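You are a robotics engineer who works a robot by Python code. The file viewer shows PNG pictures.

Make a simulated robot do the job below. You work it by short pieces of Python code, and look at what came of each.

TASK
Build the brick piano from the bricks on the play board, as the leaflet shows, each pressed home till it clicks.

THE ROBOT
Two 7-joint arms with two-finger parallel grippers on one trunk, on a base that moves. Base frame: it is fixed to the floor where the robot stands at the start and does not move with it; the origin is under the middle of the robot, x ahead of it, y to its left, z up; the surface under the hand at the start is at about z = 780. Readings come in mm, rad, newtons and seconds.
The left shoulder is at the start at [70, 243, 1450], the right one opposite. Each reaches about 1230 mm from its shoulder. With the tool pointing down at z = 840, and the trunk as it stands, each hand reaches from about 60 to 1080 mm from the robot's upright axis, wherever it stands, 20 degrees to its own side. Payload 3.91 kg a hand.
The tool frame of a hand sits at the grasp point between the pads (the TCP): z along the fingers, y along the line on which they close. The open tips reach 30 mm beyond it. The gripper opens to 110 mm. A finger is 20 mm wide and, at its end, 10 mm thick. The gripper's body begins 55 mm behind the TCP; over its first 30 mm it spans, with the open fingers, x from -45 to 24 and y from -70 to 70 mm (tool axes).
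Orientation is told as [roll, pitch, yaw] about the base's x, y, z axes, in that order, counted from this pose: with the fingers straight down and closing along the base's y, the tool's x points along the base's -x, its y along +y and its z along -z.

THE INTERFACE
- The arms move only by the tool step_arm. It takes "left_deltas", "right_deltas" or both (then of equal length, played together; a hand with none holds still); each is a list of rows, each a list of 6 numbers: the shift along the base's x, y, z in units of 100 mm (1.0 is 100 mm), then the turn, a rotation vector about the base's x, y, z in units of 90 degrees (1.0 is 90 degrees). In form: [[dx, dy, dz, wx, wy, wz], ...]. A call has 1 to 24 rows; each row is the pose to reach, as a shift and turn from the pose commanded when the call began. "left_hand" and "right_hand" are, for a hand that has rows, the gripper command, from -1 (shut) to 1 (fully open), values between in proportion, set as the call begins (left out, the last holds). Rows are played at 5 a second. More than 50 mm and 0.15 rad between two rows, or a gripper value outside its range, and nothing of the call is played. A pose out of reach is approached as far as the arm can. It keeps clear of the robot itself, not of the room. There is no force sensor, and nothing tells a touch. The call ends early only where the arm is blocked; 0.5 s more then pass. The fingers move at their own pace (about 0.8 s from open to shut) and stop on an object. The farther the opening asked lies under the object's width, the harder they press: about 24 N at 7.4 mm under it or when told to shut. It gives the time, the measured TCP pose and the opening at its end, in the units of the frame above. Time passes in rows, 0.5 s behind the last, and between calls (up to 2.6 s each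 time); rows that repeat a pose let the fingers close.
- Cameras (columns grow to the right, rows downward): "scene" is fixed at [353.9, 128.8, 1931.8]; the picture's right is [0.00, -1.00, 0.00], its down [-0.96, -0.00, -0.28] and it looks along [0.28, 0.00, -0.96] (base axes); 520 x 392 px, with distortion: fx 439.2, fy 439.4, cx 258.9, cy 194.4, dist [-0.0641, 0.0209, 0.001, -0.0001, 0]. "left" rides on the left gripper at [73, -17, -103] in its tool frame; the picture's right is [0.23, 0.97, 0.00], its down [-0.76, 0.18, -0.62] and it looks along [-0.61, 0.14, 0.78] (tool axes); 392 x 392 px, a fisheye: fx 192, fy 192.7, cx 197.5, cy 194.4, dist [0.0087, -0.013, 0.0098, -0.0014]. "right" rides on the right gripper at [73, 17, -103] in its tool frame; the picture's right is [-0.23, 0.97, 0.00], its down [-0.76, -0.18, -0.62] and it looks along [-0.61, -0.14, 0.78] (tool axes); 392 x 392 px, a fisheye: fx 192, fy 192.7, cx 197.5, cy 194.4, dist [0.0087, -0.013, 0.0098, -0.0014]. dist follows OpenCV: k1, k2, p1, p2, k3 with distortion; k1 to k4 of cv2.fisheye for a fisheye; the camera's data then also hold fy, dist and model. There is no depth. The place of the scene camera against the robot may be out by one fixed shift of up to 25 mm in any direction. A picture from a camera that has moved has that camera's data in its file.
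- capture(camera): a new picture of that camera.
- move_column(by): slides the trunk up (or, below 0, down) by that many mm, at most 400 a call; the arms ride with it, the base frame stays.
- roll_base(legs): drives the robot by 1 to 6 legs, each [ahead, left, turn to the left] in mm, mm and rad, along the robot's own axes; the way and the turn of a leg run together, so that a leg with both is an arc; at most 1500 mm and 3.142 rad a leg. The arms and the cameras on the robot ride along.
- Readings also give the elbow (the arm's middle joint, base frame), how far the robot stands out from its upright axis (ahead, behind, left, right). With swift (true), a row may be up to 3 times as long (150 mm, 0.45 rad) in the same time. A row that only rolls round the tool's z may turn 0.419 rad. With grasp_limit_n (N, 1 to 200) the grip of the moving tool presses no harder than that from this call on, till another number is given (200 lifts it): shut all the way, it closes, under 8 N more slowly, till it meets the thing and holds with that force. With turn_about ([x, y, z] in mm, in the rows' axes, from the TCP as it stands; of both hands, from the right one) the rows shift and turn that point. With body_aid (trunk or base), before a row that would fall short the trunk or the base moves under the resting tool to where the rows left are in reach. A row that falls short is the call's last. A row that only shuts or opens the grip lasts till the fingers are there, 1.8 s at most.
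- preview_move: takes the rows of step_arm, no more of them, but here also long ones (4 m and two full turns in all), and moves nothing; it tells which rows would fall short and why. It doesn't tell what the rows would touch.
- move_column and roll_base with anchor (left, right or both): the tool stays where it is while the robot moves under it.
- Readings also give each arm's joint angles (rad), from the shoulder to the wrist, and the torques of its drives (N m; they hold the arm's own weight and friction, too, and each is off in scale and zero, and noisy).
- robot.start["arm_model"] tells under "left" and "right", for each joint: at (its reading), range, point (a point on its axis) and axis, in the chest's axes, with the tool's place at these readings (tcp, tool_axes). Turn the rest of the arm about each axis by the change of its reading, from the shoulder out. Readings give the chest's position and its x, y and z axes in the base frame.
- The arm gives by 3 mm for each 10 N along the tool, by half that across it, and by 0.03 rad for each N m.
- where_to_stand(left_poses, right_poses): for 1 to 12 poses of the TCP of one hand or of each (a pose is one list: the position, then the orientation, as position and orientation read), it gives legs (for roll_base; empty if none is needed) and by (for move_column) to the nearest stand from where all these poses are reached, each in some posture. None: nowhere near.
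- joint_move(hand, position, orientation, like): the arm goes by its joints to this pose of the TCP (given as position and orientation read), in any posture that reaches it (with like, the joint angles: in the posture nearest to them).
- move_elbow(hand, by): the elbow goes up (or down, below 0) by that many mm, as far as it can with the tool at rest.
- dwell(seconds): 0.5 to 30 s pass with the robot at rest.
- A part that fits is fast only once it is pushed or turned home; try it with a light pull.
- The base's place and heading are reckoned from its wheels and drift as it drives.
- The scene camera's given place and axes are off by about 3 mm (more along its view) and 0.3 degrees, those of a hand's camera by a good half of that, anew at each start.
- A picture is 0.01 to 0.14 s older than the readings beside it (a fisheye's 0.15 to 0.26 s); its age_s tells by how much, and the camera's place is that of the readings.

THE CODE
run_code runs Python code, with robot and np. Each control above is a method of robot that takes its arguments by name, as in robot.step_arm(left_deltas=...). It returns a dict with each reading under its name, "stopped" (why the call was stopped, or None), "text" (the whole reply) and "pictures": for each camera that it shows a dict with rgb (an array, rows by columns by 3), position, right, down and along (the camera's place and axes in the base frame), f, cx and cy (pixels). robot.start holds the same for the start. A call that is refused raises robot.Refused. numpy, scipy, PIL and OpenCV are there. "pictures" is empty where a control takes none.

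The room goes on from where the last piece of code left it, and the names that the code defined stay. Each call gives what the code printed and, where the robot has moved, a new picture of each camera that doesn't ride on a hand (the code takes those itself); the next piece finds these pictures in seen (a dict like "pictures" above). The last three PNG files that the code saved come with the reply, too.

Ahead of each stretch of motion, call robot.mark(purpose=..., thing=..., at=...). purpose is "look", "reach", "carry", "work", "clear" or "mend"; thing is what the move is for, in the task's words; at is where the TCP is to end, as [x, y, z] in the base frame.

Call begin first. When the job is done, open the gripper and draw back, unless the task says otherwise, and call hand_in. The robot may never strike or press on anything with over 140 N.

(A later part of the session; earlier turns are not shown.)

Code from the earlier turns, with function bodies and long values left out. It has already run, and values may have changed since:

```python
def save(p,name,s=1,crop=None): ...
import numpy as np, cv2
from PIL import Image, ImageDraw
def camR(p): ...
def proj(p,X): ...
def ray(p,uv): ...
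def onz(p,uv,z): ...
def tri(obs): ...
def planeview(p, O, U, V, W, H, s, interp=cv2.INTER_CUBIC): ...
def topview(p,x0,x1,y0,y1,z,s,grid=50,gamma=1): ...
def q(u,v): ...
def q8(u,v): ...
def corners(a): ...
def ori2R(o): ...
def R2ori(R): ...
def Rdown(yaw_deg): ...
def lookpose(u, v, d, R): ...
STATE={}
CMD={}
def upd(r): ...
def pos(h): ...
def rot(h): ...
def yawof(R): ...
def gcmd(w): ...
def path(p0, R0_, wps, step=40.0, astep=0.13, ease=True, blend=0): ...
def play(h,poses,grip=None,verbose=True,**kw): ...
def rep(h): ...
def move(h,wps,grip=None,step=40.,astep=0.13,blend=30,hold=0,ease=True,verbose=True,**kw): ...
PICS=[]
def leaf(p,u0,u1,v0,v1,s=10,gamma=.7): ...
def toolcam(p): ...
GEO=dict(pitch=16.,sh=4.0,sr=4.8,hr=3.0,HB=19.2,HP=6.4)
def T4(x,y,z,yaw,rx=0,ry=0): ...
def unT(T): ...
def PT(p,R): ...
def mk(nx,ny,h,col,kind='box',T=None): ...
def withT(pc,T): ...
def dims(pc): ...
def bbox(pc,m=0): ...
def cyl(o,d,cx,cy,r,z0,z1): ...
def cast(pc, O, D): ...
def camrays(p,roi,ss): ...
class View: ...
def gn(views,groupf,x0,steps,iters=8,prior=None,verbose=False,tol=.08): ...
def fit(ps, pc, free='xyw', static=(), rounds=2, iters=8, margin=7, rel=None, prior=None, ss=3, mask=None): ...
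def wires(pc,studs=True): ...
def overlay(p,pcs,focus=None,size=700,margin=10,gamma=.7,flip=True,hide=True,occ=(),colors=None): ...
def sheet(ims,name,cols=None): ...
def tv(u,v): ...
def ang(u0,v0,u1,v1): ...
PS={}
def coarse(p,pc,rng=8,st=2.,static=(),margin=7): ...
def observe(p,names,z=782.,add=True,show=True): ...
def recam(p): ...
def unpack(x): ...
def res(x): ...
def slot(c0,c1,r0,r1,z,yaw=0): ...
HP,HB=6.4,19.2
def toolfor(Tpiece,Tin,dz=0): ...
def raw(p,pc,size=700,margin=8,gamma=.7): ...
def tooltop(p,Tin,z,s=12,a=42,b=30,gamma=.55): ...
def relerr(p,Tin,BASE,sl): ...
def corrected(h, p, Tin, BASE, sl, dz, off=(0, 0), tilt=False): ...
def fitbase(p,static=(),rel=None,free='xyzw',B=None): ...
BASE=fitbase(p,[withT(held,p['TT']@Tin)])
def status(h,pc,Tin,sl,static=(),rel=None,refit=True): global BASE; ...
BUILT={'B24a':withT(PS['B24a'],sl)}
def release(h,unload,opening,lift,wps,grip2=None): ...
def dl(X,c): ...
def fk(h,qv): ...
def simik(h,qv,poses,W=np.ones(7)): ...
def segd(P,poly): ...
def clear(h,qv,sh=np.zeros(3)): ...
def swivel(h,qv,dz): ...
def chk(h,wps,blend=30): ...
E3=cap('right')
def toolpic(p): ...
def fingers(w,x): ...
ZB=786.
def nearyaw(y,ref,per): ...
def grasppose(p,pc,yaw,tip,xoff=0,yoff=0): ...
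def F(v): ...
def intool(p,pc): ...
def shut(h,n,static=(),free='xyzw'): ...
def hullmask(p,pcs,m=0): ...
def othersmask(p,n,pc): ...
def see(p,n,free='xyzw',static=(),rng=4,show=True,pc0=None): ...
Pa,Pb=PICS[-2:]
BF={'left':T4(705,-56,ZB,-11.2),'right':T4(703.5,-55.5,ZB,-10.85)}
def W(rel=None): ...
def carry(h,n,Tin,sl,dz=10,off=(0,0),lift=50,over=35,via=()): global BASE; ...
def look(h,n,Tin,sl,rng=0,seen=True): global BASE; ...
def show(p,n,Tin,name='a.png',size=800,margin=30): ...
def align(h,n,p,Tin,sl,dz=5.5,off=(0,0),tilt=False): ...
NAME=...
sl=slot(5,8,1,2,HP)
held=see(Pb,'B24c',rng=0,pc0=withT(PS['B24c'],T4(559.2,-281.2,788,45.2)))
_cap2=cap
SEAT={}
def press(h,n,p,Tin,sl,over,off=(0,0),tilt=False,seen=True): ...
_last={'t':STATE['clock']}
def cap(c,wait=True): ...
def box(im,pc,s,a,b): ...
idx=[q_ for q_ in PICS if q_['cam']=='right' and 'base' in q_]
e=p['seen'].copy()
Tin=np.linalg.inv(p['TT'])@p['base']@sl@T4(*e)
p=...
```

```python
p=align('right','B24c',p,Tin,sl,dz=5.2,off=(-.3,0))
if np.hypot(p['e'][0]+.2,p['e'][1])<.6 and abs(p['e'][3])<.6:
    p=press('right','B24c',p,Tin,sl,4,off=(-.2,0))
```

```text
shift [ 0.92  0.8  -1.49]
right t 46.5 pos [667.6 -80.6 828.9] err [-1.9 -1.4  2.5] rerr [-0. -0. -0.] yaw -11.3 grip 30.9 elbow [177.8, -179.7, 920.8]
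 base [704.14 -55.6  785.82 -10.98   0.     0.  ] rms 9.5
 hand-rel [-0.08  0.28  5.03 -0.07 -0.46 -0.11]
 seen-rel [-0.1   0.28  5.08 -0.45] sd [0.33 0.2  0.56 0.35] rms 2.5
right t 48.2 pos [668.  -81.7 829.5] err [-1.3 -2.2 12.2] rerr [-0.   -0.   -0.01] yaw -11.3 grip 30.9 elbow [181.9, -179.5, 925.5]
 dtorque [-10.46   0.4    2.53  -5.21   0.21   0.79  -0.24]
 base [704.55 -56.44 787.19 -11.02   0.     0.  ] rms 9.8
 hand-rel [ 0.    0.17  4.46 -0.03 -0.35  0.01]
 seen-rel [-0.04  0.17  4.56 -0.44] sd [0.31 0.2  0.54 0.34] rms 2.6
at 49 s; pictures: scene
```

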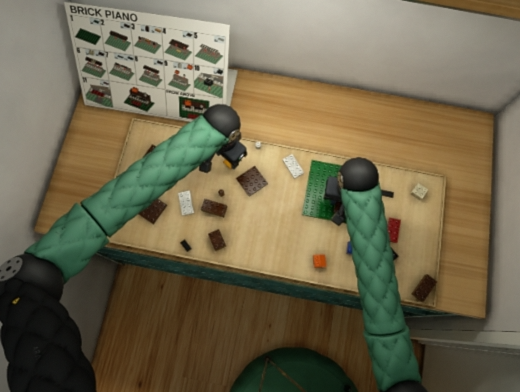

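```python
robot.mark(purpose='mend',thing='brown 2x4 brick',at=F(CMD['right'][0]+[0,0,16]))
move('right',[(CMD['right'][0]+[0,0,7.5],None)],step=10)
p0,R=CMD['right']
play('right',[(p0,R),(p0,R),(p0+[0,0,4],R),(p0+[0,0,9.5],R)],grip=39)
def seenrel(p,n,sl,z0=3,free='xyzw',extra=()):
    global BASE
    others=[r for k,r in BUILT.items() if k!=n]
    H=withT(PS[n],BASE['T']@sl@T4(0,0,z0,0))
    BASE=fitbase(p,[H]+list(extra),others);p['base']=BASE['T'].copy()
    H=withT(PS[n],BASE['T']@sl@T4(0,0,z0,0))
    H2,x,sd,vs=fit(p,H,free,static=[BASE]+W(others)+list(extra));e=unT(np.linalg.inv(BASE['T']@sl)@H2['T'])
    print(' ',n,'seen-rel',e,'sd',sd,'rms %.1f'%vs[0].rms)
    t=unT(np.linalg.inv(BASE['T']@sl)@p['TT']@T4(0,0,30,0));print('  tips rel',t[:3]);p['tips']=t
    return H2
p=cap('right');H2=seenrel(p,'B24c',sl)
show(p,'B24c',intool(p,H2),size=600)
```

```text
right t 49.2 pos [668.1 -81.7 829.5] err [-1.2 -2.2  4.7] rerr [-0. -0.  0.] yaw -10.9 grip 30.9 elbow [179.2, -175.9, 923.8]
right t 50.6 pos [667.4 -80.6 837.7] err [-1.9 -1.1  3.4] rerr [-0. -0.  0.] yaw -10.9 grip 38.9 elbow [180.1, -178.2, 922.3]
 base [704.26 -54.79 786.3  -11.11   0.     0.  ] rms 9.2
  B24c seen-rel [-0.24  0.3   4.4   0.01  0.    0.  ] sd [0.25 0.15 0.48 0.28 0.   0.  ] rms 2.8
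  tips rel [ 1.15 -0.4  14.7 ]
at 51 s; pictures: scene, a.png
```

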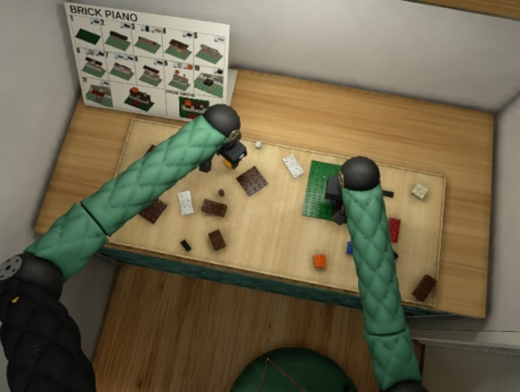

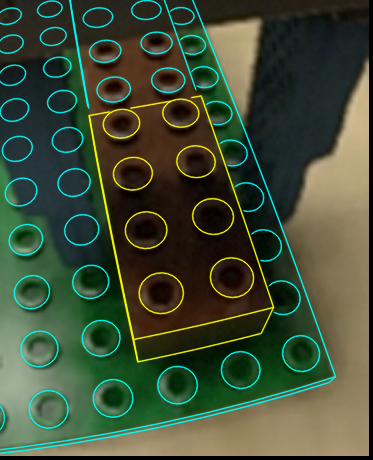

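```python
move('right',[(CMD['right'][0],None)],grip=0)
p=cap('right');H2=seenrel(p,'B24c',sl,4.4);Tin=intool(p,H2);print(unT(Tin))
e=unT(np.linalg.inv(BASE['T']@sl)@H2['T'])
if np.hypot(e[0],e[1])<.7:
    SEAT['right']=CMD['right'][0]-[0,0,e[2]]
    robot.mark(purpose='work',thing='brown 2x4 brick',at=F(SEAT['right']))
    t0=np.array(STATE['right_joint torques'])
    move('right',[(SEAT['right']-[0,0,7],None)],step=4,ease=False);print(np.array(STATE['right_joint torques'])-t0)
    p=look('right','B24c',Tin,sl)
```

```text
right t 51.9 pos [667.4 -80.  836.9] err [-1.9 -0.5  2.6] rerr [-0. -0.  0.] yaw -10.9 grip 30.8 elbow [178.7, -174.8, 927.3]
 base [704.24 -54.89 786.04 -11.16   0.     0.  ] rms 8.8
  B24c seen-rel [-0.25  0.26  4.34  0.11  0.    0.  ] sd [0.36 0.22 0.66 0.38 0.   0.  ] rms 2.6
  tips rel [ 0.79  0.1  14.46]
[   1.06    0.17   40.12 -179.9  -179.94   -0.11]
right t 53.3 pos [667.8 -81.  833.8] err [-1.5 -1.5 10.8] rerr [-0.   -0.01  0.01] yaw -10.7 grip 30.8 elbow [181.7, -178.4, 923.1]
[-9.01 -0.07  0.98 -6.03 -0.1   0.16  0.15]
 base [704.46 -55.66 786.23 -10.9    0.     0.  ] rms 9.1
 hand-rel [-0.11  0.27  1.05  0.15 -0.06 -0.11]
 seen-rel [0.07 0.23 0.7  0.09] sd [0.35 0.22 0.66 0.37] rms 2.5
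at 54 s; pictures: scene
```

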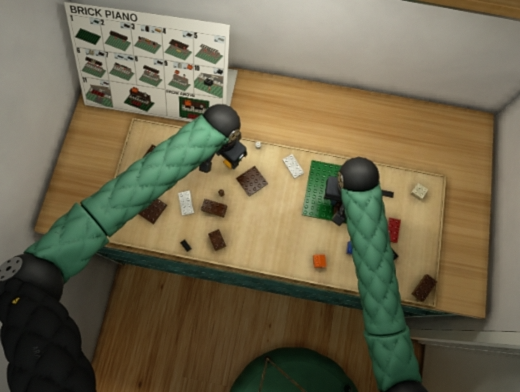

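```python
move('right',[(SEAT['right']-[0,0,13],None)],step=3,ease=False);print(np.array(STATE['right_joint torques'])-t0)
p=look('right','B24c',Tin,sl)
```

```text
right t 54.8 pos [667.  -80.  831.8] err [-2.3 -0.5 14.8] rerr [-0.01 -0.01  0.  ] yaw -10.9 grip 30.8 elbow [180.0, -178.7, 923.2]
[-14.8    0.01  -0.65 -10.68   0.88   0.96   0.16]
 base [703.85 -54.69 786.31 -10.98   0.     0.  ] rms 8.9
 hand-rel [ 0.    0.12 -1.23 -0.06 -0.23 -0.34]
 seen-rel [ 0.15 -0.08  0.33  0.  ] sd [0.35 0.22 0.66 0.38] rms 2.2
at 55 s; pictures: scene
```

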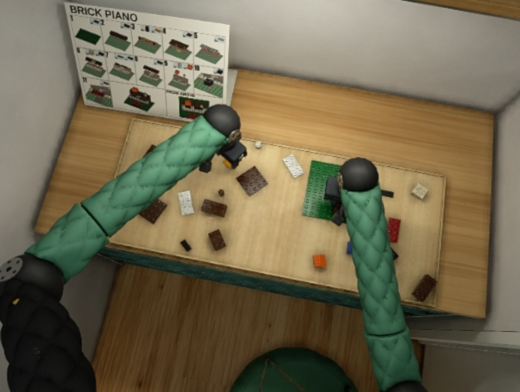

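```python
BUILT['B24c']=withT(PS['B24c'],sl);BF['right']=BASE['T'].copy();BF['right'][2,3]=ZB
PS['Rb']=see(E3,'Rb');PS['T3']=see(E3,'T3');PS['Tan']=see(E3,'Tan')
x=unT(PS['Rb']['T']);pt=np.array([x[0],x[1],856]);Rt=Rdown(-11)
chk('right',[(pt,Rt)])
robot.mark(purpose='clear',thing='brown 2x4 brick',at=F(pt))
release('right',11.5,40,32,[(pt,Rt)])
p=cap('right');F1=p
for n in BUILT: seenrel(p,n,BUILT[n]['T'],0)
PS['Rb']=see(p,'Rb');see(p,'T3')
sheet([overlay(p,[BASE]+W()+[PS['Rb']],W()+[PS['Rb']],size=800),overlay(p,[],W()+[PS['Rb']],size=800)],'a.png')
```

```text
Rb [ 729.45 -151.64  783.66    0.  ] d [ 2.34  1.46 -2.34  0.  ] sd [0.15 0.09 0.49 0.  ] rms 7.3
  T3 [ 700.31 -203.78  786.85   78.41] d [ 1.61  1.53  0.85 -0.03] sd [0.05 0.09 0.29 0.16] rms 5.3
  Tan [ 703.26 -295.43  787.96   54.07] d [ 1.51  2.93  1.96 -0.04] sd [0.06 0.24 0.33 0.24] rms 6.0
 clearance 162 elbow [ 245. -212.  937.] q [ 0.26 -0.05 -0.12  1.6  -0.02 -1.86  0.31]
right t 58.6 pos [ 726.5 -151.9  859.2] err [-3.  -0.3  3.2] rerr [ 0. -0.  0.] yaw -10.9 grip 39.6 elbow [234.3, -211.2, 938.5]
 base [704.42 -54.36 786.36 -11.04   0.     0.  ] rms 12.3
  B24a seen-rel [ 0.45  0.41 -0.95 -0.16  0.    0.  ] sd [0.04 0.04 0.11 0.07 0.   0.  ] rms 10.4
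  tips rel [  8.53 -59.5   36.24]
 base [704.42 -54.37 786.41 -11.02   0.     0.  ] rms 11.9
  B24c seen-rel [ 0.    0.29 -0.35  0.15  0.    0.  ] sd [0.02 0.02 0.07 0.05 0.   0.  ] rms 11.7
  tips rel [ 72.49 -59.5   36.19]
  Rb [ 728.96 -153.3   785.28    0.  ] d [-0.5  -1.66  1.62  0.  ] sd [0.18 0.09 0.39 0.  ] rms 7.8
  T3 [ 699.65 -204.81  787.52   78.18] d [-0.66 -1.04  0.67 -0.23] sd [0.11 0.22 0.41 0.19] rms 5.1
at 59 s; pictures: scene, a.png
```

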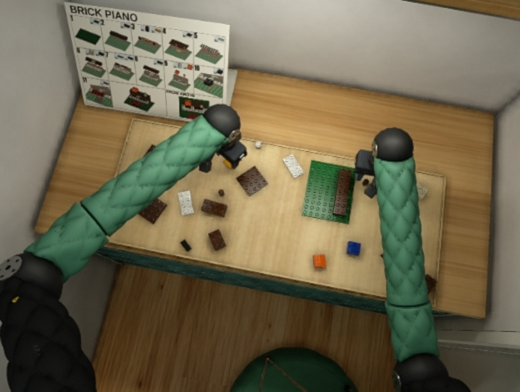

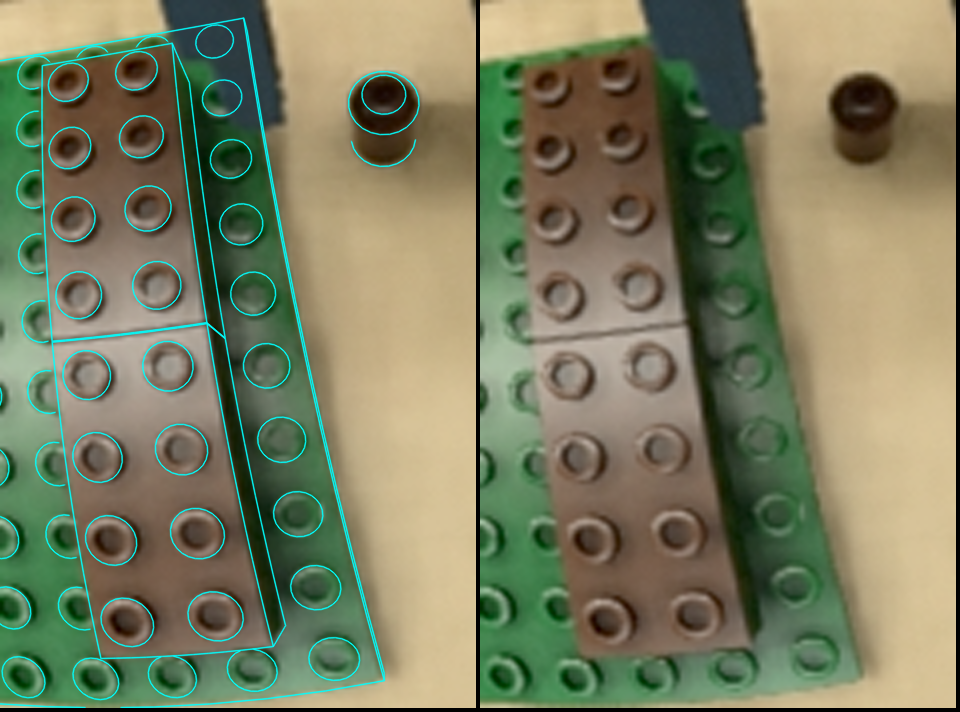

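```python
GEO['sh']=4.5
def atz(pc,z):
    T=pc['T'].copy();T[2,3]=z;return withT(pc,T)
PS['Rb']=see(F1,'Rb','xy',rng=0,pc0=atz(PS['Rb'],BASE['T'][2,3]))
pt,Rt=grasppose(F1,PS['Rb'],-11,9)
robot.mark(purpose='reach',thing=NAME['Rb'],at=F(pt))
move('right',[(pt,Rt)],step=18,grip=30)
move('right',[(pt,Rt)],grip=0)
p=cap('right');G1=p
BASE=fitbase(p,[],list(BUILT.values()))
t=p['TT'];pc0=withT(PS['Rb'],T4(t[0,3],t[1,3],BASE['T'][2,3],0))
held=see(p,'Rb','xy',rng=2,pc0=pc0);see(p,'Rb','xyz',rng=0,pc0=held)
held['T'][:3,:3]=T4(0,0,0,yawof(t[:3,:3]))[:3,:3]
Tin=intool(p,held);print(unT(Tin))
sheet([overlay(p,[held],size=500,margin=15),overlay(p,[],[held],size=500,margin=15)],'a.png')
```

```text
Rb [ 728.48 -153.08  786.41    0.  ] d [-0.48  0.22  1.13  0.  ] sd [0.06 0.05 0.   0.  ] rms 7.8
right t 60.0 pos [ 729.3 -154.1  826.4] err [-2.  -1.4  4. ] rerr [ 0. -0.  0.] yaw -10.9 grip 29.6 elbow [233.0, -214.4, 933.1]
right t 60.7 pos [ 729.2 -154.3  826.1] err [-2.1 -1.6  3.7] rerr [-0. -0.  0.] yaw -10.9 grip 14.5 elbow [233.0, -214.4, 933.1]
 base [704.6  -54.79 786.06 -10.98   0.     0.  ] rms 11.1
  Rb [ 728.89 -154.38  786.06    0.  ] d [ 0.41 -1.31 -0.35  0.  ] sd [0.09 0.16 0.   0.  ] rms 5.6
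  Rb [ 728.75 -154.33  786.32    0.  ] d [ 0.27 -1.25 -0.09  0.  ] sd [0.54 0.28 0.93 0.  ] rms 5.6
[   0.27   -0.12   40.04 -180.   -180.     -0.11]
at 61 s; pictures: scene, a.png
```

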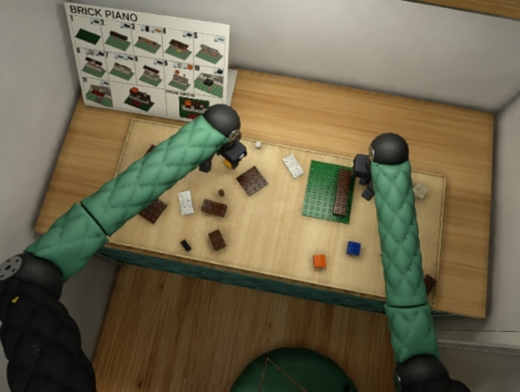

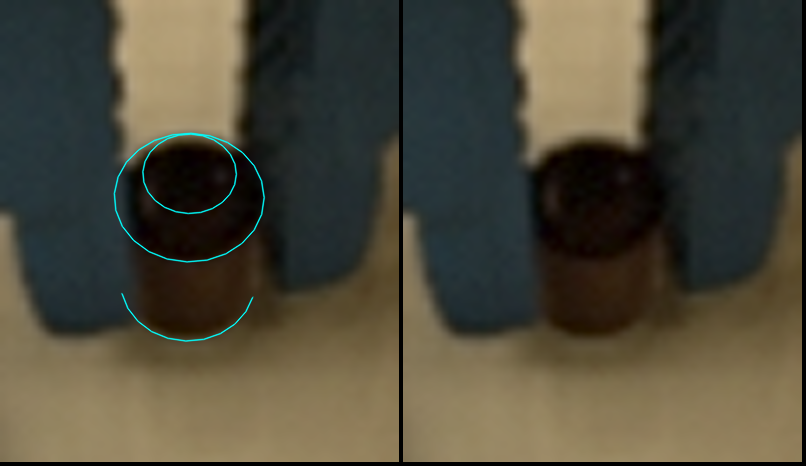

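```python
Tin[1,3]=0;sl=slot(8,8,4,4,HP);BF['right']=atz(BASE,ZB)['T']
def seat(h,n,p,Tin,sl,dz=5.6,off=(0,0),tol=.5,ytol=.6,maxit=3):
    for i in range(maxit):
        p=align(h,n,p,Tin,sl,dz=dz,off=off)
        e=p['e']
        if np.hypot(e[0]-off[0],e[1]-off[1])<tol and (PS[n]['kind']=='round' or abs(e[3])<ytol): return p,True
    return p,False
_corr=corrected
def corrected(h,p,Tin,BASE,sl,dz,off=(0,0),tilt=False):
    if sl is RSL.get('sl'):
        e=relerr(p,Tin,BASE,sl)[0];sl=sl@T4(0,0,0,e[3])
    return _corr(h,p,Tin,BASE,sl,dz,off,tilt)
RSL={'sl':sl}
p=carry('right','Rb',Tin,sl,dz=10,lift=48,over=25)
p,ok=seat('right','Rb',p,Tin,sl,maxit=2);print(ok)
show(p,'Rb',Tin,size=600)
```

```text
clearance 163 elbow [ 176. -152.  925.] q [ 0.13 -0.15 -0.24  1.7  -0.12 -1.86  0.42]
right t 63.2 pos [652.  -38.  845.7] err [ 0.7 -1.7  3.3] rerr [-0. -0.  0.] yaw -10.9 grip 14.5 elbow [173.3, -178.3, 921.3]
 base [704.22 -54.5  786.63 -10.97   0.     0.  ] rms 8.5
 hand-rel [ 1.36 -2.06 12.63  0.03  0.    0.  ]
 seen-rel [-4.56 -0.05 22.72  0.03] sd [1.59 0.87 2.87 0.  ] rms 2.1
 shift [-0.95  2.28 -7.03]
right t 64.4 pos [651.5 -35.9 838.1] err [ 1.1 -1.9  2.7] rerr [-0. -0.  0.] yaw -10.9 grip 14.5 elbow [176.0, -178.9, 920.6]
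 base [704.38 -54.24 786.31 -11.01   0.     0.  ] rms 8.4
 hand-rel [ 0.52 -0.17  5.35  0.06  0.    0.  ]
 seen-rel [ 1.4  -0.21  3.98  0.06] sd [1.41 0.82 2.51 0.  ] rms 1.9
 shift [-0.48  0.27  0.25]
right t 65.3 pos [650.3 -34.7 838.4] err [ 0.4 -0.9  2.7] rerr [-0. -0.  0.] yaw -10.9 grip 14.5 elbow [172.5, -176.9, 921.8]
 base [704.32 -53.83 786.89 -10.94   0.     0.  ] rms 7.2
 hand-rel [-0.76  0.54  5.07  0.    0.    0.  ]
 seen-rel [ 2.69 -0.23 -0.46  0.  ] sd [0.34 0.67 0.84 0.  ] rms 1.6
False
at 66 s; pictures: scene, a.png
```

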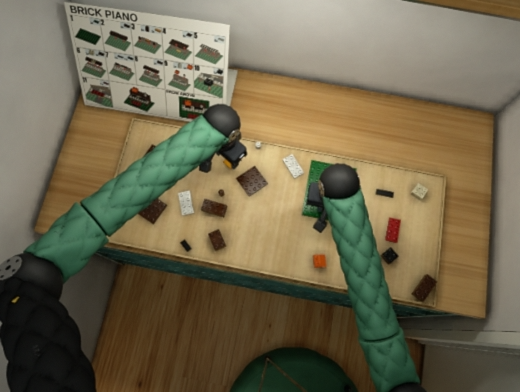

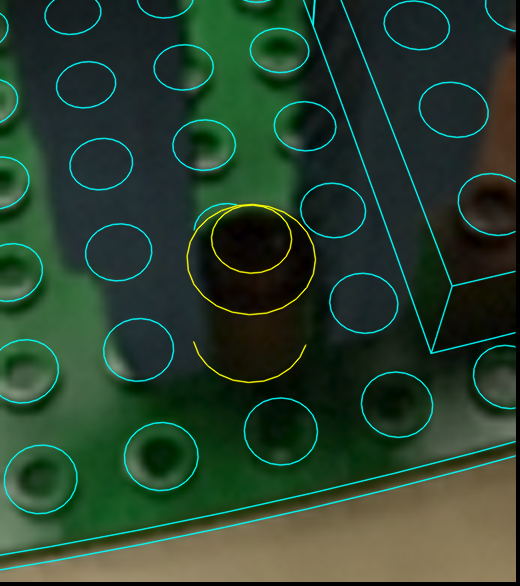

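```python
p=press('right','Rb',p,Tin,sl,6,off=(-.25,.2),seen=False)
```

```text
right t 67.2 pos [649.1 -36.8 835.2] err [-1.2 -2.6 10.6] rerr [ 0. -0.  0.] yaw -10.9 grip 14.5 elbow [171.4, -180.6, 923.8]
 dtorque [-10.44   2.28   1.83  -7.63  -0.11   1.3    0.03]
 base [703.67 -54.45 786.5  -11.02   0.     0.  ] rms 8.4
 hand-rel [-1.03 -1.04  2.06  0.07  0.06 -0.  ]
at 68 s; pictures: scene
```

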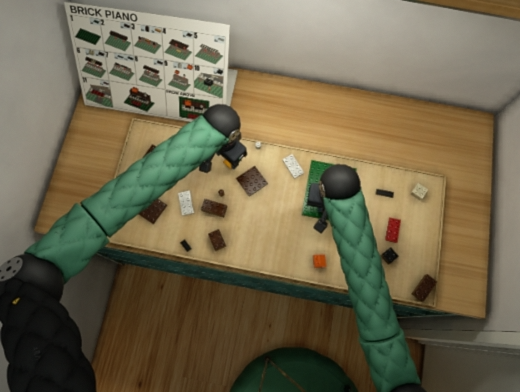

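```python
def zoom(p,Tin,n,size=480,gamma=.45,margin=12,wire=True):
    H=withT(PS[n],p['TT']@Tin)
    return overlay(p,[H] if wire else [],[H],size=size,margin=margin,gamma=gamma)
pp=PICS[-2] if 'base' in PICS[-2] else PICS[-3]
sheet([zoom(q_,Tin,'Rb',wire=w) for w in(False,True) for q_ in(G1,pp,p)],'a.png',3)
print(STATE['right_grip_width'])
```

```text
14.4
at 68 s; pictures: a.png
```

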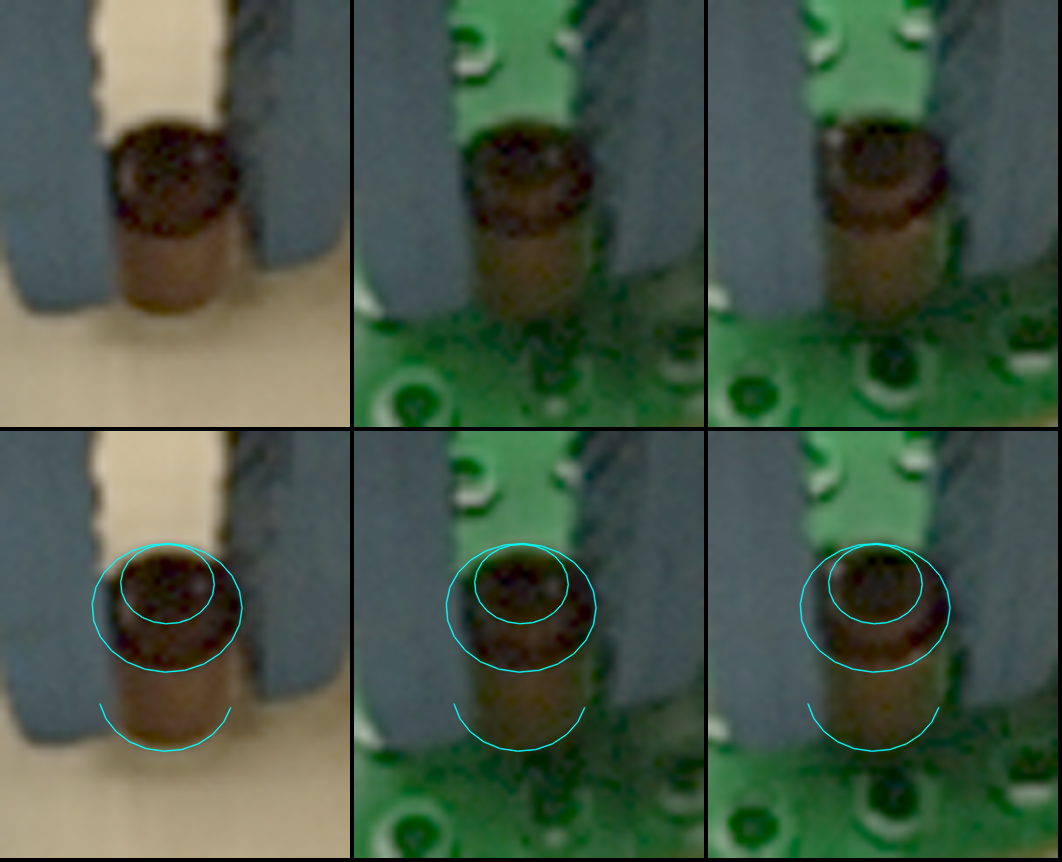

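```python
def nudge(h,n,p,Tin,sl,dz=0,gain=1.,seen=False):
    pt,Rt=corrected(h,p,Tin,withT(BASE,p['base']),sl,p['e'][2]);d=(pt-CMD[h][0])*gain;d[2]=dz;print(' nudge',d)
    move(h,[(CMD[h][0]+d,Rt)],step=4,ease=False);print(' torques',STATE[h+'_joint torques'])
    return look(h,n,Tin,sl,seen=seen)
p=nudge('right','Rb',p,Tin,sl)
```

```text
nudge [1.22 0.83 0.  ]
right t 68.3 pos [649.9 -36.5 834.8] err [-1.7 -3.1 10.2] rerr [-0.  0.  0.] yaw -10.9 grip 14.4 elbow [177.8, -180.2, 921.1]
 torques [14.11, -0.52, -4.17, 4.58, 0.38, 2.15, -0.38]
 base [704.12 -54.12 786.34 -10.99   0.     0.  ] rms 8.1
 hand-rel [-0.86 -1.01  2.02  0.1  -0.11  0.23]
at 69 s; pictures: scene
```

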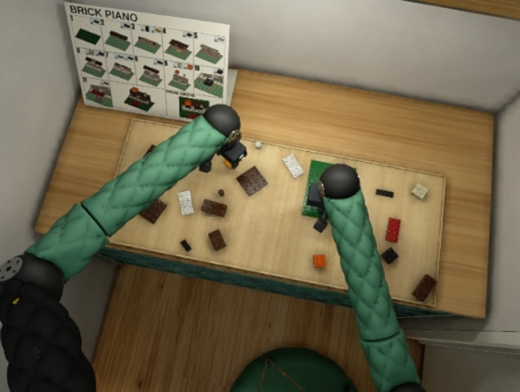

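```python
robot.mark(purpose='mend',thing=NAME['Rb'],at=F(SEAT['right']))
move('right',[(CMD['right'][0]+[0,0,7],None)],step=4,ease=False);print(STATE['right_joint torques'])
p=look('right','Rb',Tin,sl,seen=False)
```

```text
right t 69.6 pos [652.2 -35.8 834.4] err [ 0.6 -2.4  2.8] rerr [-0.  0.  0.] yaw -10.9 grip 14.4 elbow [177.8, -177.7, 922.9]
[19.72, -1.65, -4.07, 9.18, 0.25, 0.46, -0.47]
 base [704.58 -53.63 785.77 -11.32   0.     0.  ] rms 7.5
 hand-rel [ 0.85 -0.78  2.19  0.38  0.06 -0.  ]
at 70 s; pictures: scene
```

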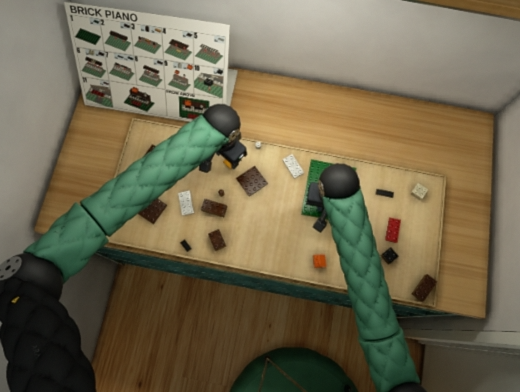

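```python
ps_=[q_ for q_ in PICS[-6:] if 'base' in q_][-4:]
sheet([zoom(q_,Tin,'Rb',wire=w,size=520) for w in(False,True) for q_ in ps_],'a.png',4)
for q_ in ps_:
    H=withT(PS['Rb'],q_['TT']@Tin);B_=withT(BASE,q_['base'])
    H2,x,sd,vs=fit(q_,H,'xy',static=[B_]+[withT(r,B_['T']@r['T']) for r in BUILT.values()]);print(q_['e'][:3],unT(intool(q_,H2))[:3],sd[:2])
```

```text
[-0.76  0.54  5.07] [ 0.33 -0.   40.04] [0.33 0.58]
[-1.03 -1.04  2.06] [-0.64  0.19 40.04] [0.34 0.57]
[-0.86 -1.01  2.02] [-0.68  0.31 40.03] [0.34 0.56]
[ 0.85 -0.78  2.19] [-0.65  0.21 40.04] [0.37 0.61]
at 70 s; pictures: a.png
```

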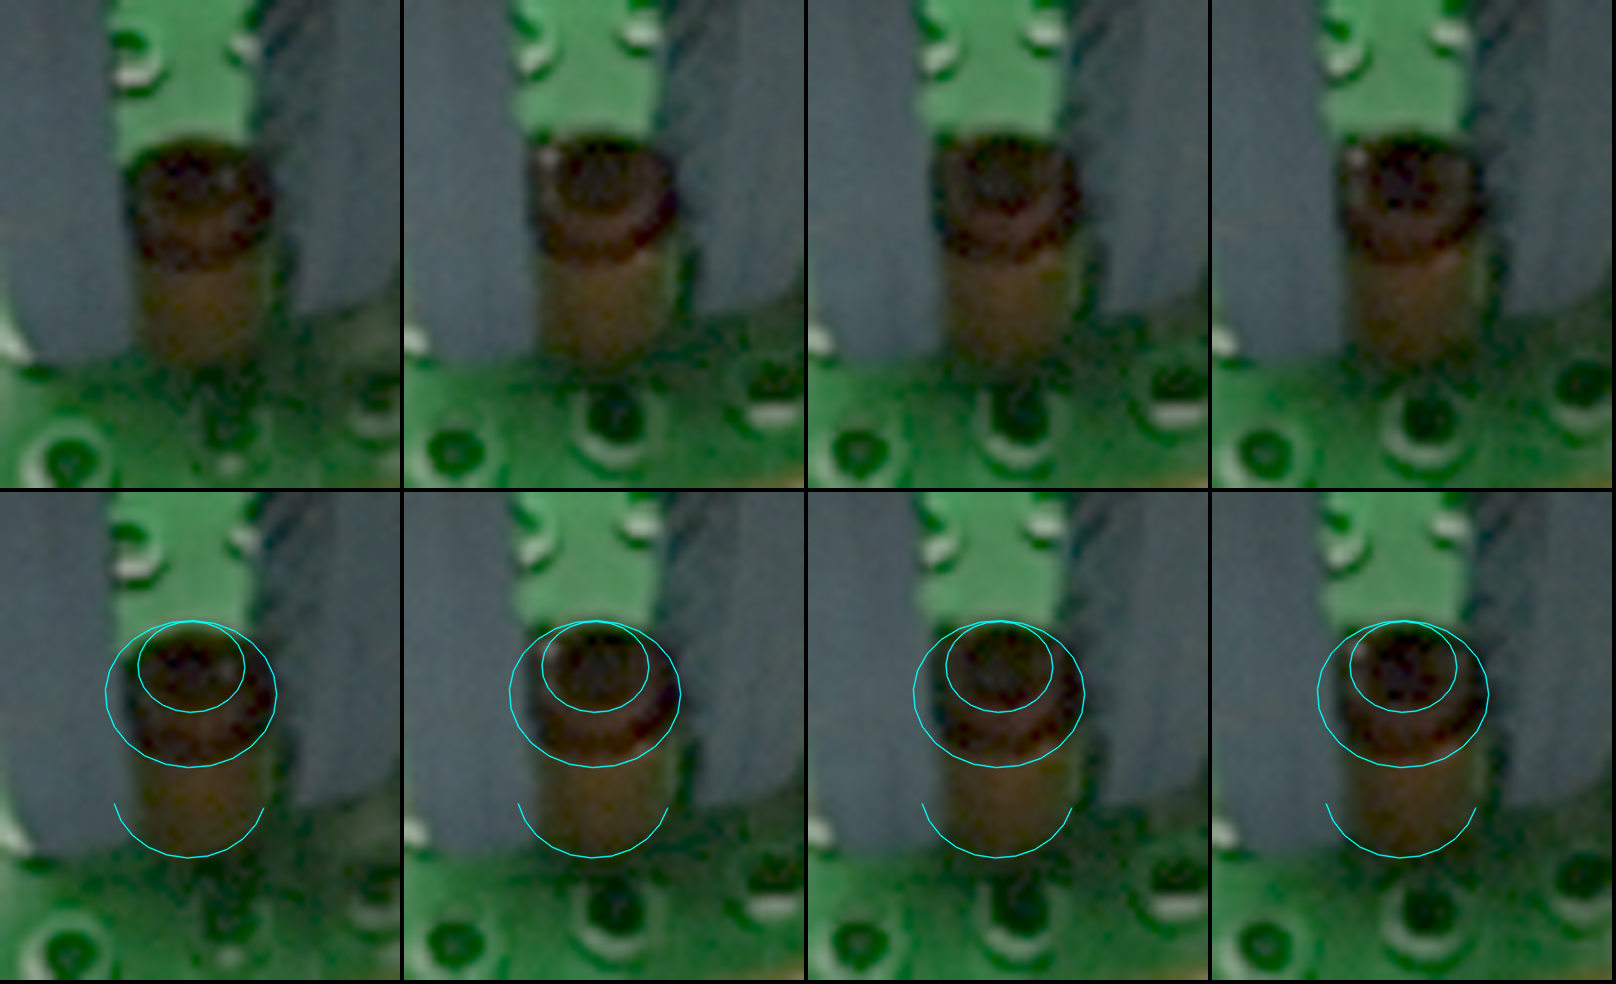

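```python
Tin[2,3]-=2.0
p['e']=relerr(p,Tin,withT(BASE,p['base']),sl)[0];print(p['e'])
p=nudge('right','Rb',p,Tin,sl)
```

```text
[ 0.85 -0.78  4.19  0.38  0.06 -0.  ]
 nudge [-0.68  0.94  0.  ]
right t 70.5 pos [650.9 -35.1 834.4] err [ 0.  -2.7  2.8] rerr [-0. -0.  0.] yaw -10.9 grip 14.4 elbow [174.8, -181.4, 921.6]
 torques [20.24, 0.92, -4.21, 10.43, 0.17, 0.47, -0.55]
 base [705.23 -53.57 785.95 -11.24   0.     0.  ] rms 8.5
 hand-rel [-1.2  -0.44  4.01  0.3  -0.06 -0.  ]
at 71 s; pictures: scene
```

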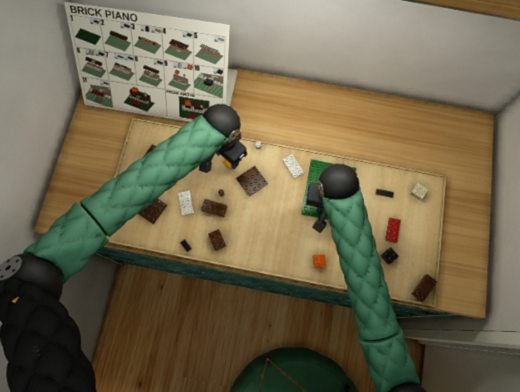

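```python
def inhand(p,n,Tin,free='xy'):
    H=withT(PS[n],p['TT']@Tin);B_=withT(BASE,p['base'])
    H2,x,sd,vs=fit(p,H,free,static=[B_]+[withT(r,B_['T']@r['T']) for r in BUILT.values()]);print(' in hand shift',(unT(intool(p,H2))-unT(Tin))[:3],sd[:3])
inhand(p,'Rb',Tin)
p=nudge('right','Rb',p,Tin,sl,dz=-3,gain=1.1);inhand(p,'Rb',Tin)
```

```text
in hand shift [ 0.21  0.65 -0.  ] [0.33 0.54 0.  ]
 nudge [ 1.39  0.21 -3.  ]
right t 71.5 pos [650.9 -34.8 834.4] err [-1.4 -2.6  5.8] rerr [-0.   -0.01  0.  ] yaw -10.9 grip 14.4 elbow [175.8, -177.1, 922.9]
 torques [17.1, -0.97, -4.91, 8.11, 0.4, 0.65, -0.57]
 base [705.75 -53.22 785.89 -11.19   0.     0.  ] rms 7.5
 hand-rel [-1.42 -0.46  4.07  0.25 -0.   -0.11]
 in hand shift [ 0.21  0.67 -0.  ] [0.38 0.63 0.  ]
at 72 s; pictures: scene
```

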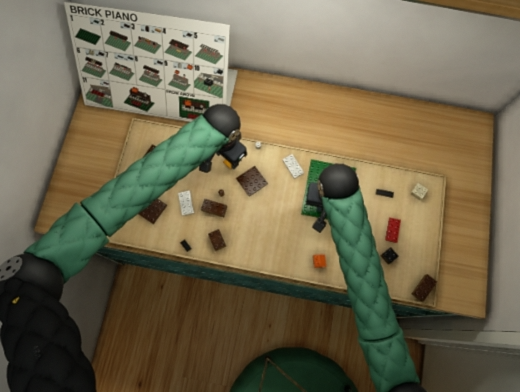

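```python
ps_=[q_ for q_ in PICS if 'base' in q_ and q_['id']>G1['id']]
Image.fromarray((255*(p['rgb'][::-1,::-1]/255.)**.6).astype(np.uint8)).resize((980,980),Image.BICUBIC).save('a.png')
PS['Blue']=see(ps_[0],'Blue','xyw')
for q_ in ps_:
    b=see(q_,'Blue','xyw',rng=0,show=False,pc0=atz(PS['Blue'],q_['base'][2,3]));d=PS['Blue']['T'][:3,3]-b['T'][:3,3]
    tcp=q_['TT'][:3,3]+d
    print('cmd',q_['cmd'][0],'true-cmd',tcp-q_['cmd'][0],'read-cmd',q_['TT'][:3,3]-q_['cmd'][0],'slot',((q_['base']@sl)[:3,3]+d)[:2],q_['state']['right_joint angles'])
```

```text
Blue [ 546.94 -109.69  786.    -11.67] d [-0.01  0.04  0.    0.02] sd [0.05 0.05 0.   0.2 ] rms 6.2
cmd [651.34 -36.3  842.44] true-cmd [ 0.39 -2.45  2.63] read-cmd [ 0.56 -2.    3.26] slot [650.6  -36.43] [0.134, -0.098, -0.291, 1.728, -0.056, -1.873, 0.475]
cmd [650.39 -34.02 835.4 ] true-cmd [ 0.83 -2.78  2.38] read-cmd [ 1.21 -1.98  2.7 ] slot [650.55 -36.5 ] [0.131, -0.098, -0.293, 1.716, -0.058, -1.859, 0.476]
cmd [649.91 -33.76 835.65] true-cmd [ 0.2  -2.16  1.86] read-cmd [ 0.49 -0.94  2.75] slot [650.57 -36.56] [0.129, -0.099, -0.293, 1.717, -0.059, -1.859, 0.476]
cmd [650.34 -34.19 824.58] true-cmd [-0.85 -3.22  9.92] read-cmd [-1.14 -2.61 10.42] slot [650.53 -36.51] [0.129, -0.098, -0.29, 1.707, -0.056, -1.852, 0.475]
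cmd [651.56 -33.36 824.58] true-cmd [-1.29 -3.4   9.88] read-cmd [-1.56 -3.04 10.22] slot [650.94 -35.95] [0.133, -0.099, -0.291, 1.705, -0.058, -1.854, 0.475]
cmd [651.56 -33.36 831.58] true-cmd [ 0.13 -2.51  3.05] read-cmd [ 0.54 -2.44  2.82] slot [650.83 -34.86] [0.129, -0.099, -0.293, 1.709, -0.059, -1.85, 0.476]
cmd [650.88 -32.43 831.58] true-cmd [ 0.09 -2.83  2.87] read-cmd [-0.08 -2.57  2.82] slot [652.04 -35.06] [0.129, -0.099, -0.295, 1.71, -0.061, -1.85, 0.478]
cmd [652.27 -32.21 828.58] true-cmd [-1.42 -3.17  5.93] read-cmd [-1.27 -2.49  5.82] slot [652.21 -35.19] [0.131, -0.099, -0.295, 1.707, -0.063, -1.852, 0.478]
at 72 s; pictures: a.png
```

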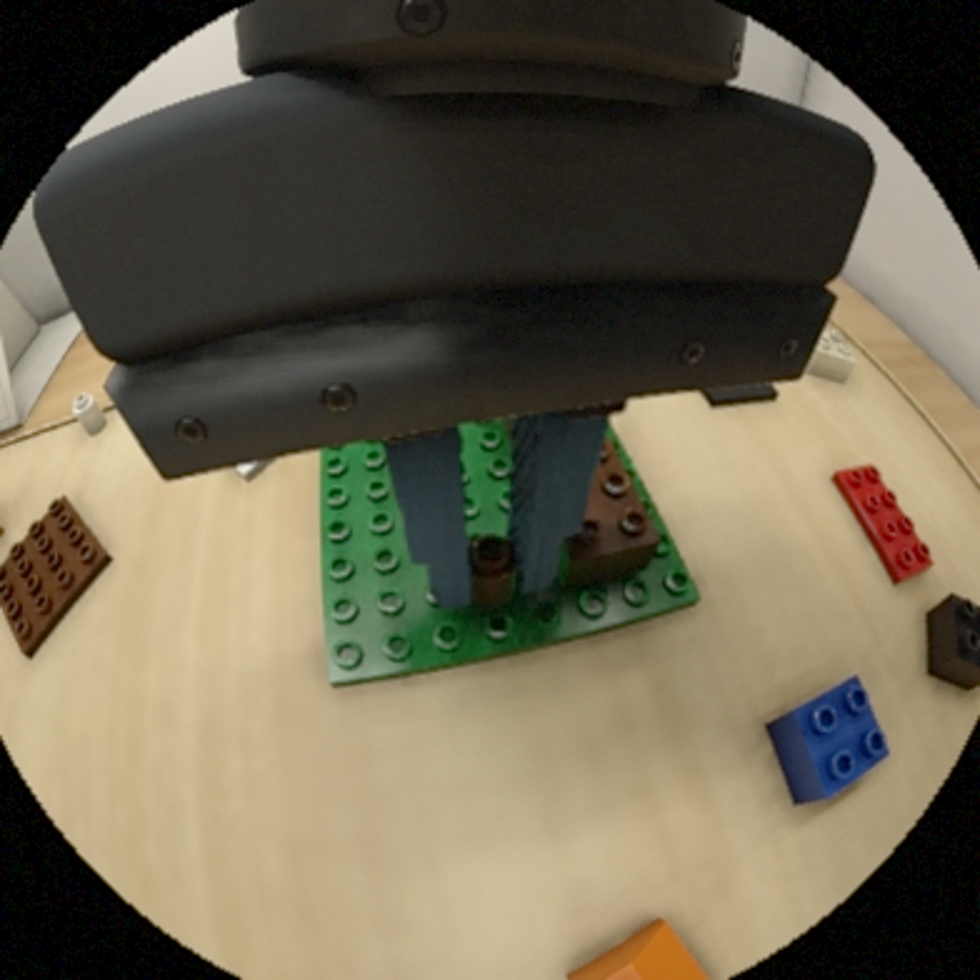

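```python
robot.mark(purpose='work',thing=NAME['Rb'],at=F(SEAT['right']))
move('right',[(CMD['right'][0]+[0,0,-7],None)],step=3,ease=False);print(STATE['right_joint torques'])
p=look('right','Rb',Tin,sl,seen=False);inhand(p,'Rb',Tin)
sheet([zoom(q_,Tin,'Rb',wire=False,size=520) for q_ in [G1,ps_[2],ps_[-1],p]],'a.png',4)
```

```text
right t 73.0 pos [651.4 -33.6 833. ] err [-0.9 -1.4 11.4] rerr [-0. -0.  0.] yaw -10.9 grip 14.5 elbow [175.1, -178.5, 924.6]
[11.42, 0.02, -5.32, 3.81, 0.87, 2.32, -0.42]
 base [706.25 -52.29 785.66 -11.21   0.     0.  ] rms 8.3
 hand-rel [-1.48 -0.22  2.9   0.27  0.   -0.11]
 in hand shift [-0.47  0.74  0.  ] [0.36 0.59 0.  ]
at 73 s; pictures: scene, a.png
```

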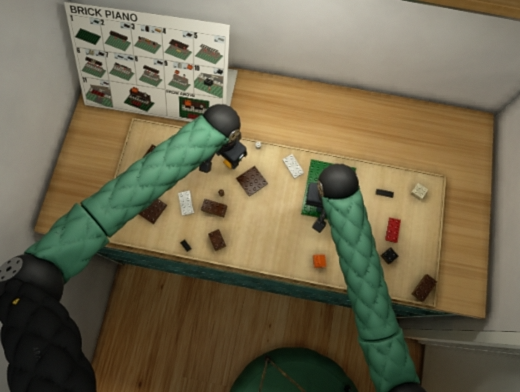

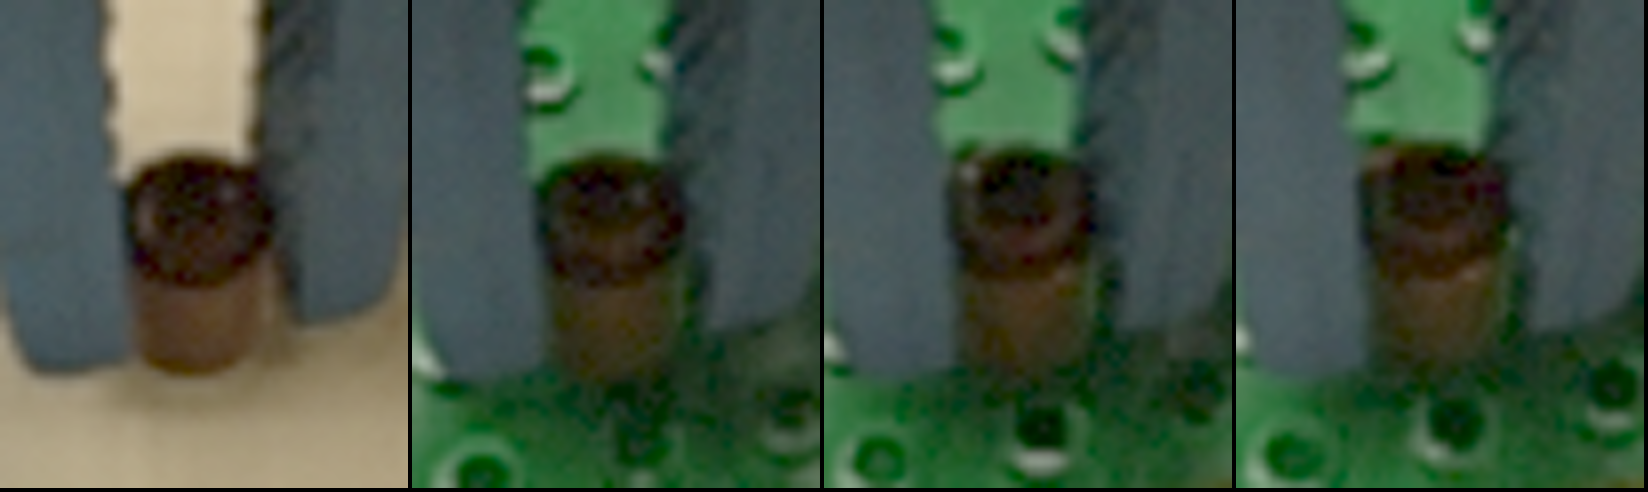

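```python
robot.mark(purpose='mend',thing=NAME['Rb'],at=F(CMD['right'][0]+[0,0,12]))
move('right',[(CMD['right'][0]+[0,0,12],None)],step=6,ease=False);print(STATE['right_joint torques'])
p=look('right','Rb',Tin,sl,seen=False);inhand(p,'Rb',Tin);inhand(p,'Rb',Tin,'xyz')
see(p,'Blue',rng=0);see(ps_[2],'Blue',rng=0);print(unT(ps_[2]['base']))
sheet([zoom(q_,Tin,'Rb',wire=False,size=620,margin=18) for q_ in [ps_[2],PICS[-2],p]],'a.png',4)
```

```text
right t 74.5 pos [650.5 -33.4 836.2] err [-1.8 -1.2  2.6] rerr [ 0. -0.  0.] yaw -10.9 grip 14.4 elbow [174.4, -177.7, 921.4]
[21.1, 0.33, -3.63, 11.6, 0.15, 0.55, -0.38]
 base [706.5  -51.92 786.88 -11.27   0.     0.  ] rms 8.6
 hand-rel [-2.45 -0.77  4.68  0.33  0.11 -0.11]
 in hand shift [-0.19  0.4   0.  ] [0.32 0.55 0.  ]
 in hand shift [-2.18 -0.1   3.21] [2.1  1.12 3.62]
  Blue [ 547.58 -108.02  786.27  -11.73] d [ 0.64  1.66  0.27 -0.06] sd [0.06 0.15 0.2  0.17] rms 6.5
  Blue [ 547.1  -108.88  786.36  -11.74] d [ 0.16  0.81  0.36 -0.06] sd [0.08 0.17 0.23 0.22] rms 5.4
[704.32 -53.83 786.89 -10.94   0.     0.  ]
at 75 s; pictures: scene, a.png
```

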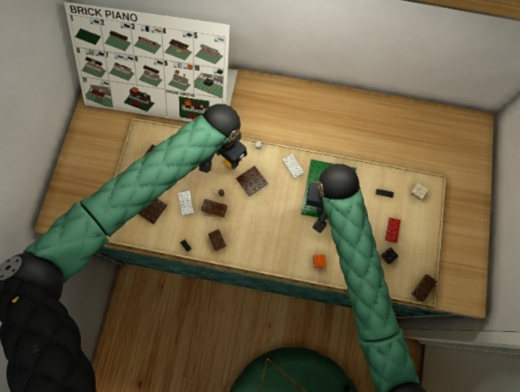

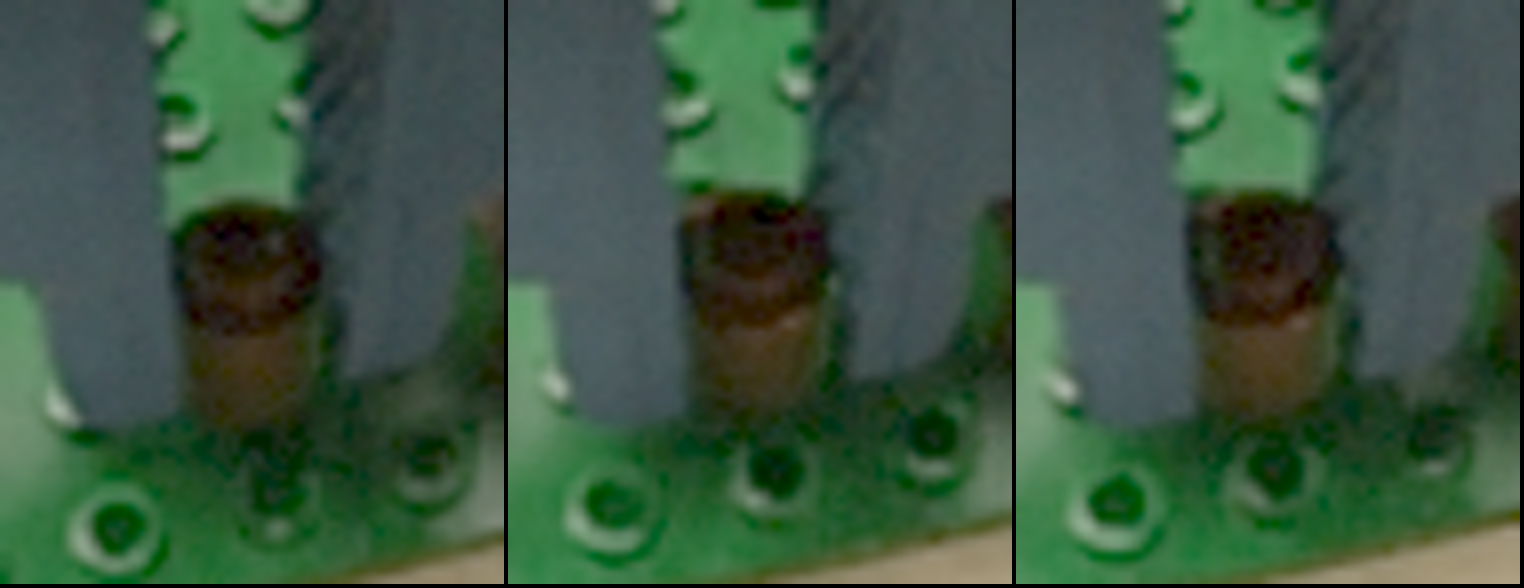

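```python
_cap3=cap
def cap(c,wait=True,n=4):
    p=_cap3(c,wait)
    if n>1:
        acc=p['rgb'].astype(np.float32)
        for i in range(n-1): acc+=robot.capture(camera=c)['pictures'][c]['rgb']
        p['rgb']=np.round(acc/n).astype(np.uint8)
    return p
Tin[2,3]=36.55
p=look('right','Rb',Tin,sl,seen=False)
for GAM in(.7,1,1.4): inhand(p,'Rb',Tin)
sheet([zoom(p,Tin,'Rb',wire=w,size=700,margin=10) for w in(False,True)],'a.png')
```

```text
base [706.59 -51.93 786.85 -11.24   0.     0.  ] rms 7.7
 hand-rel [-2.54 -0.75  6.2   0.3   0.11 -0.11]
 in hand shift [ 0.63  0.43 -0.  ] [0.13 0.21 0.  ]
 in hand shift [ 0.61  0.58 -0.  ] [0.2  0.32 0.  ]
 in hand shift [ 0.74  0.92 -0.  ] [0.36 0.61 0.  ]
at 75 s; pictures: a.png
```

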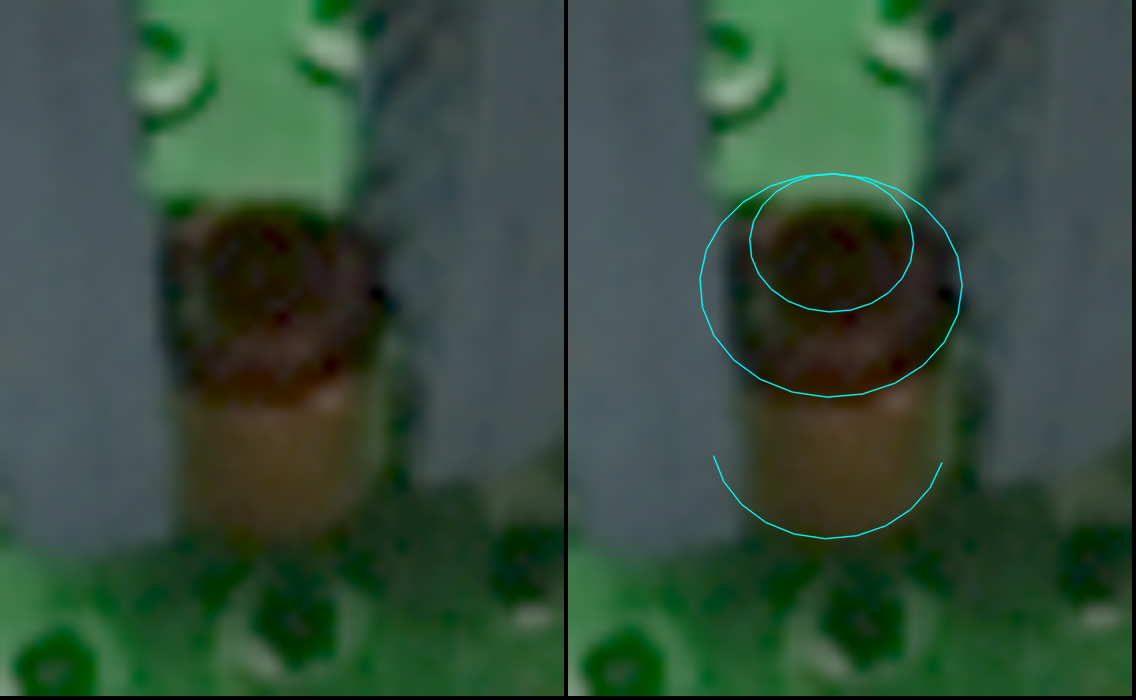

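```python
def cap(c,wait=True): return _cap3(c,wait)
GAM=1.3
Tin[:3,3]=[.55,.2,37.1];p['e']=relerr(p,Tin,withT(BASE,p['base']),sl)[0];print(p['e'])
p=align('right','Rb',p,Tin,sl,dz=5.2,off=(.1,.1))
if np.hypot(*p['e'][:2])<.7:
    move('right',[(CMD['right'][0]+[0,0,-(p['e'][2]-2.)],None)],step=2,ease=False);print(STATE['right_joint torques'])
    p=look('right','Rb',Tin,sl,seen=False)
```

```text
[-2.82 -0.55  5.65  0.3   0.11 -0.11]
 shift [ 2.99  0.07 -0.45]
right t 75.5 pos [653.7 -33.3 834.6] err [-1.6 -1.2  1.5] rerr [ 0. -0.  0.] yaw -10.9 grip 14.4 elbow [177.7, -175.2, 922.7]
 base [706.44 -52.57 785.7  -11.18   0.     0.  ] rms 8.8
 hand-rel [-0.16  0.8   5.6   0.24  0.11 -0.11]
 seen-rel [ 2.79 -0.26  0.27  0.24] sd [0.24 0.59 0.67 0.  ] rms 2.2
at 76 s; pictures: scene
```

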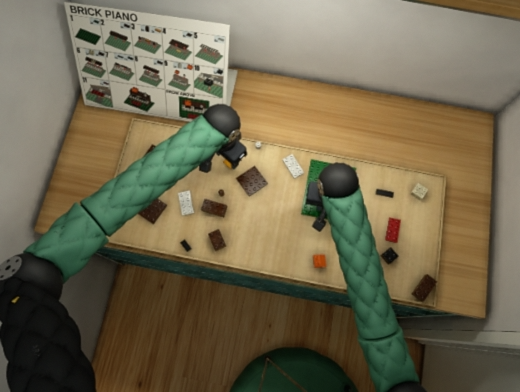

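```python
d=p['base'][:3,:3]@[.3,-.35,0]
move('right',[(CMD['right'][0]+d+[0,0,-3.8],None)],step=1.5,ease=False);print(STATE['right_joint torques'])
p=look('right','Rb',Tin,sl,seen=False)
```

```text
right t 76.8 pos [655.1 -34.9 832.9] err [-0.4 -2.4  3.6] rerr [ 0. -0.  0.] yaw -10.9 grip 14.4 elbow [177.7, -175.2, 922.7]
[23.18, -0.63, -4.36, 11.07, 0.14, 0.4, -0.55]
 base [705.96 -53.31 786.72 -11.34   0.     0.  ] rms 10.0
 hand-rel [1.96 0.24 2.68 0.46 0.   0.11]
at 77 s; pictures: scene
```

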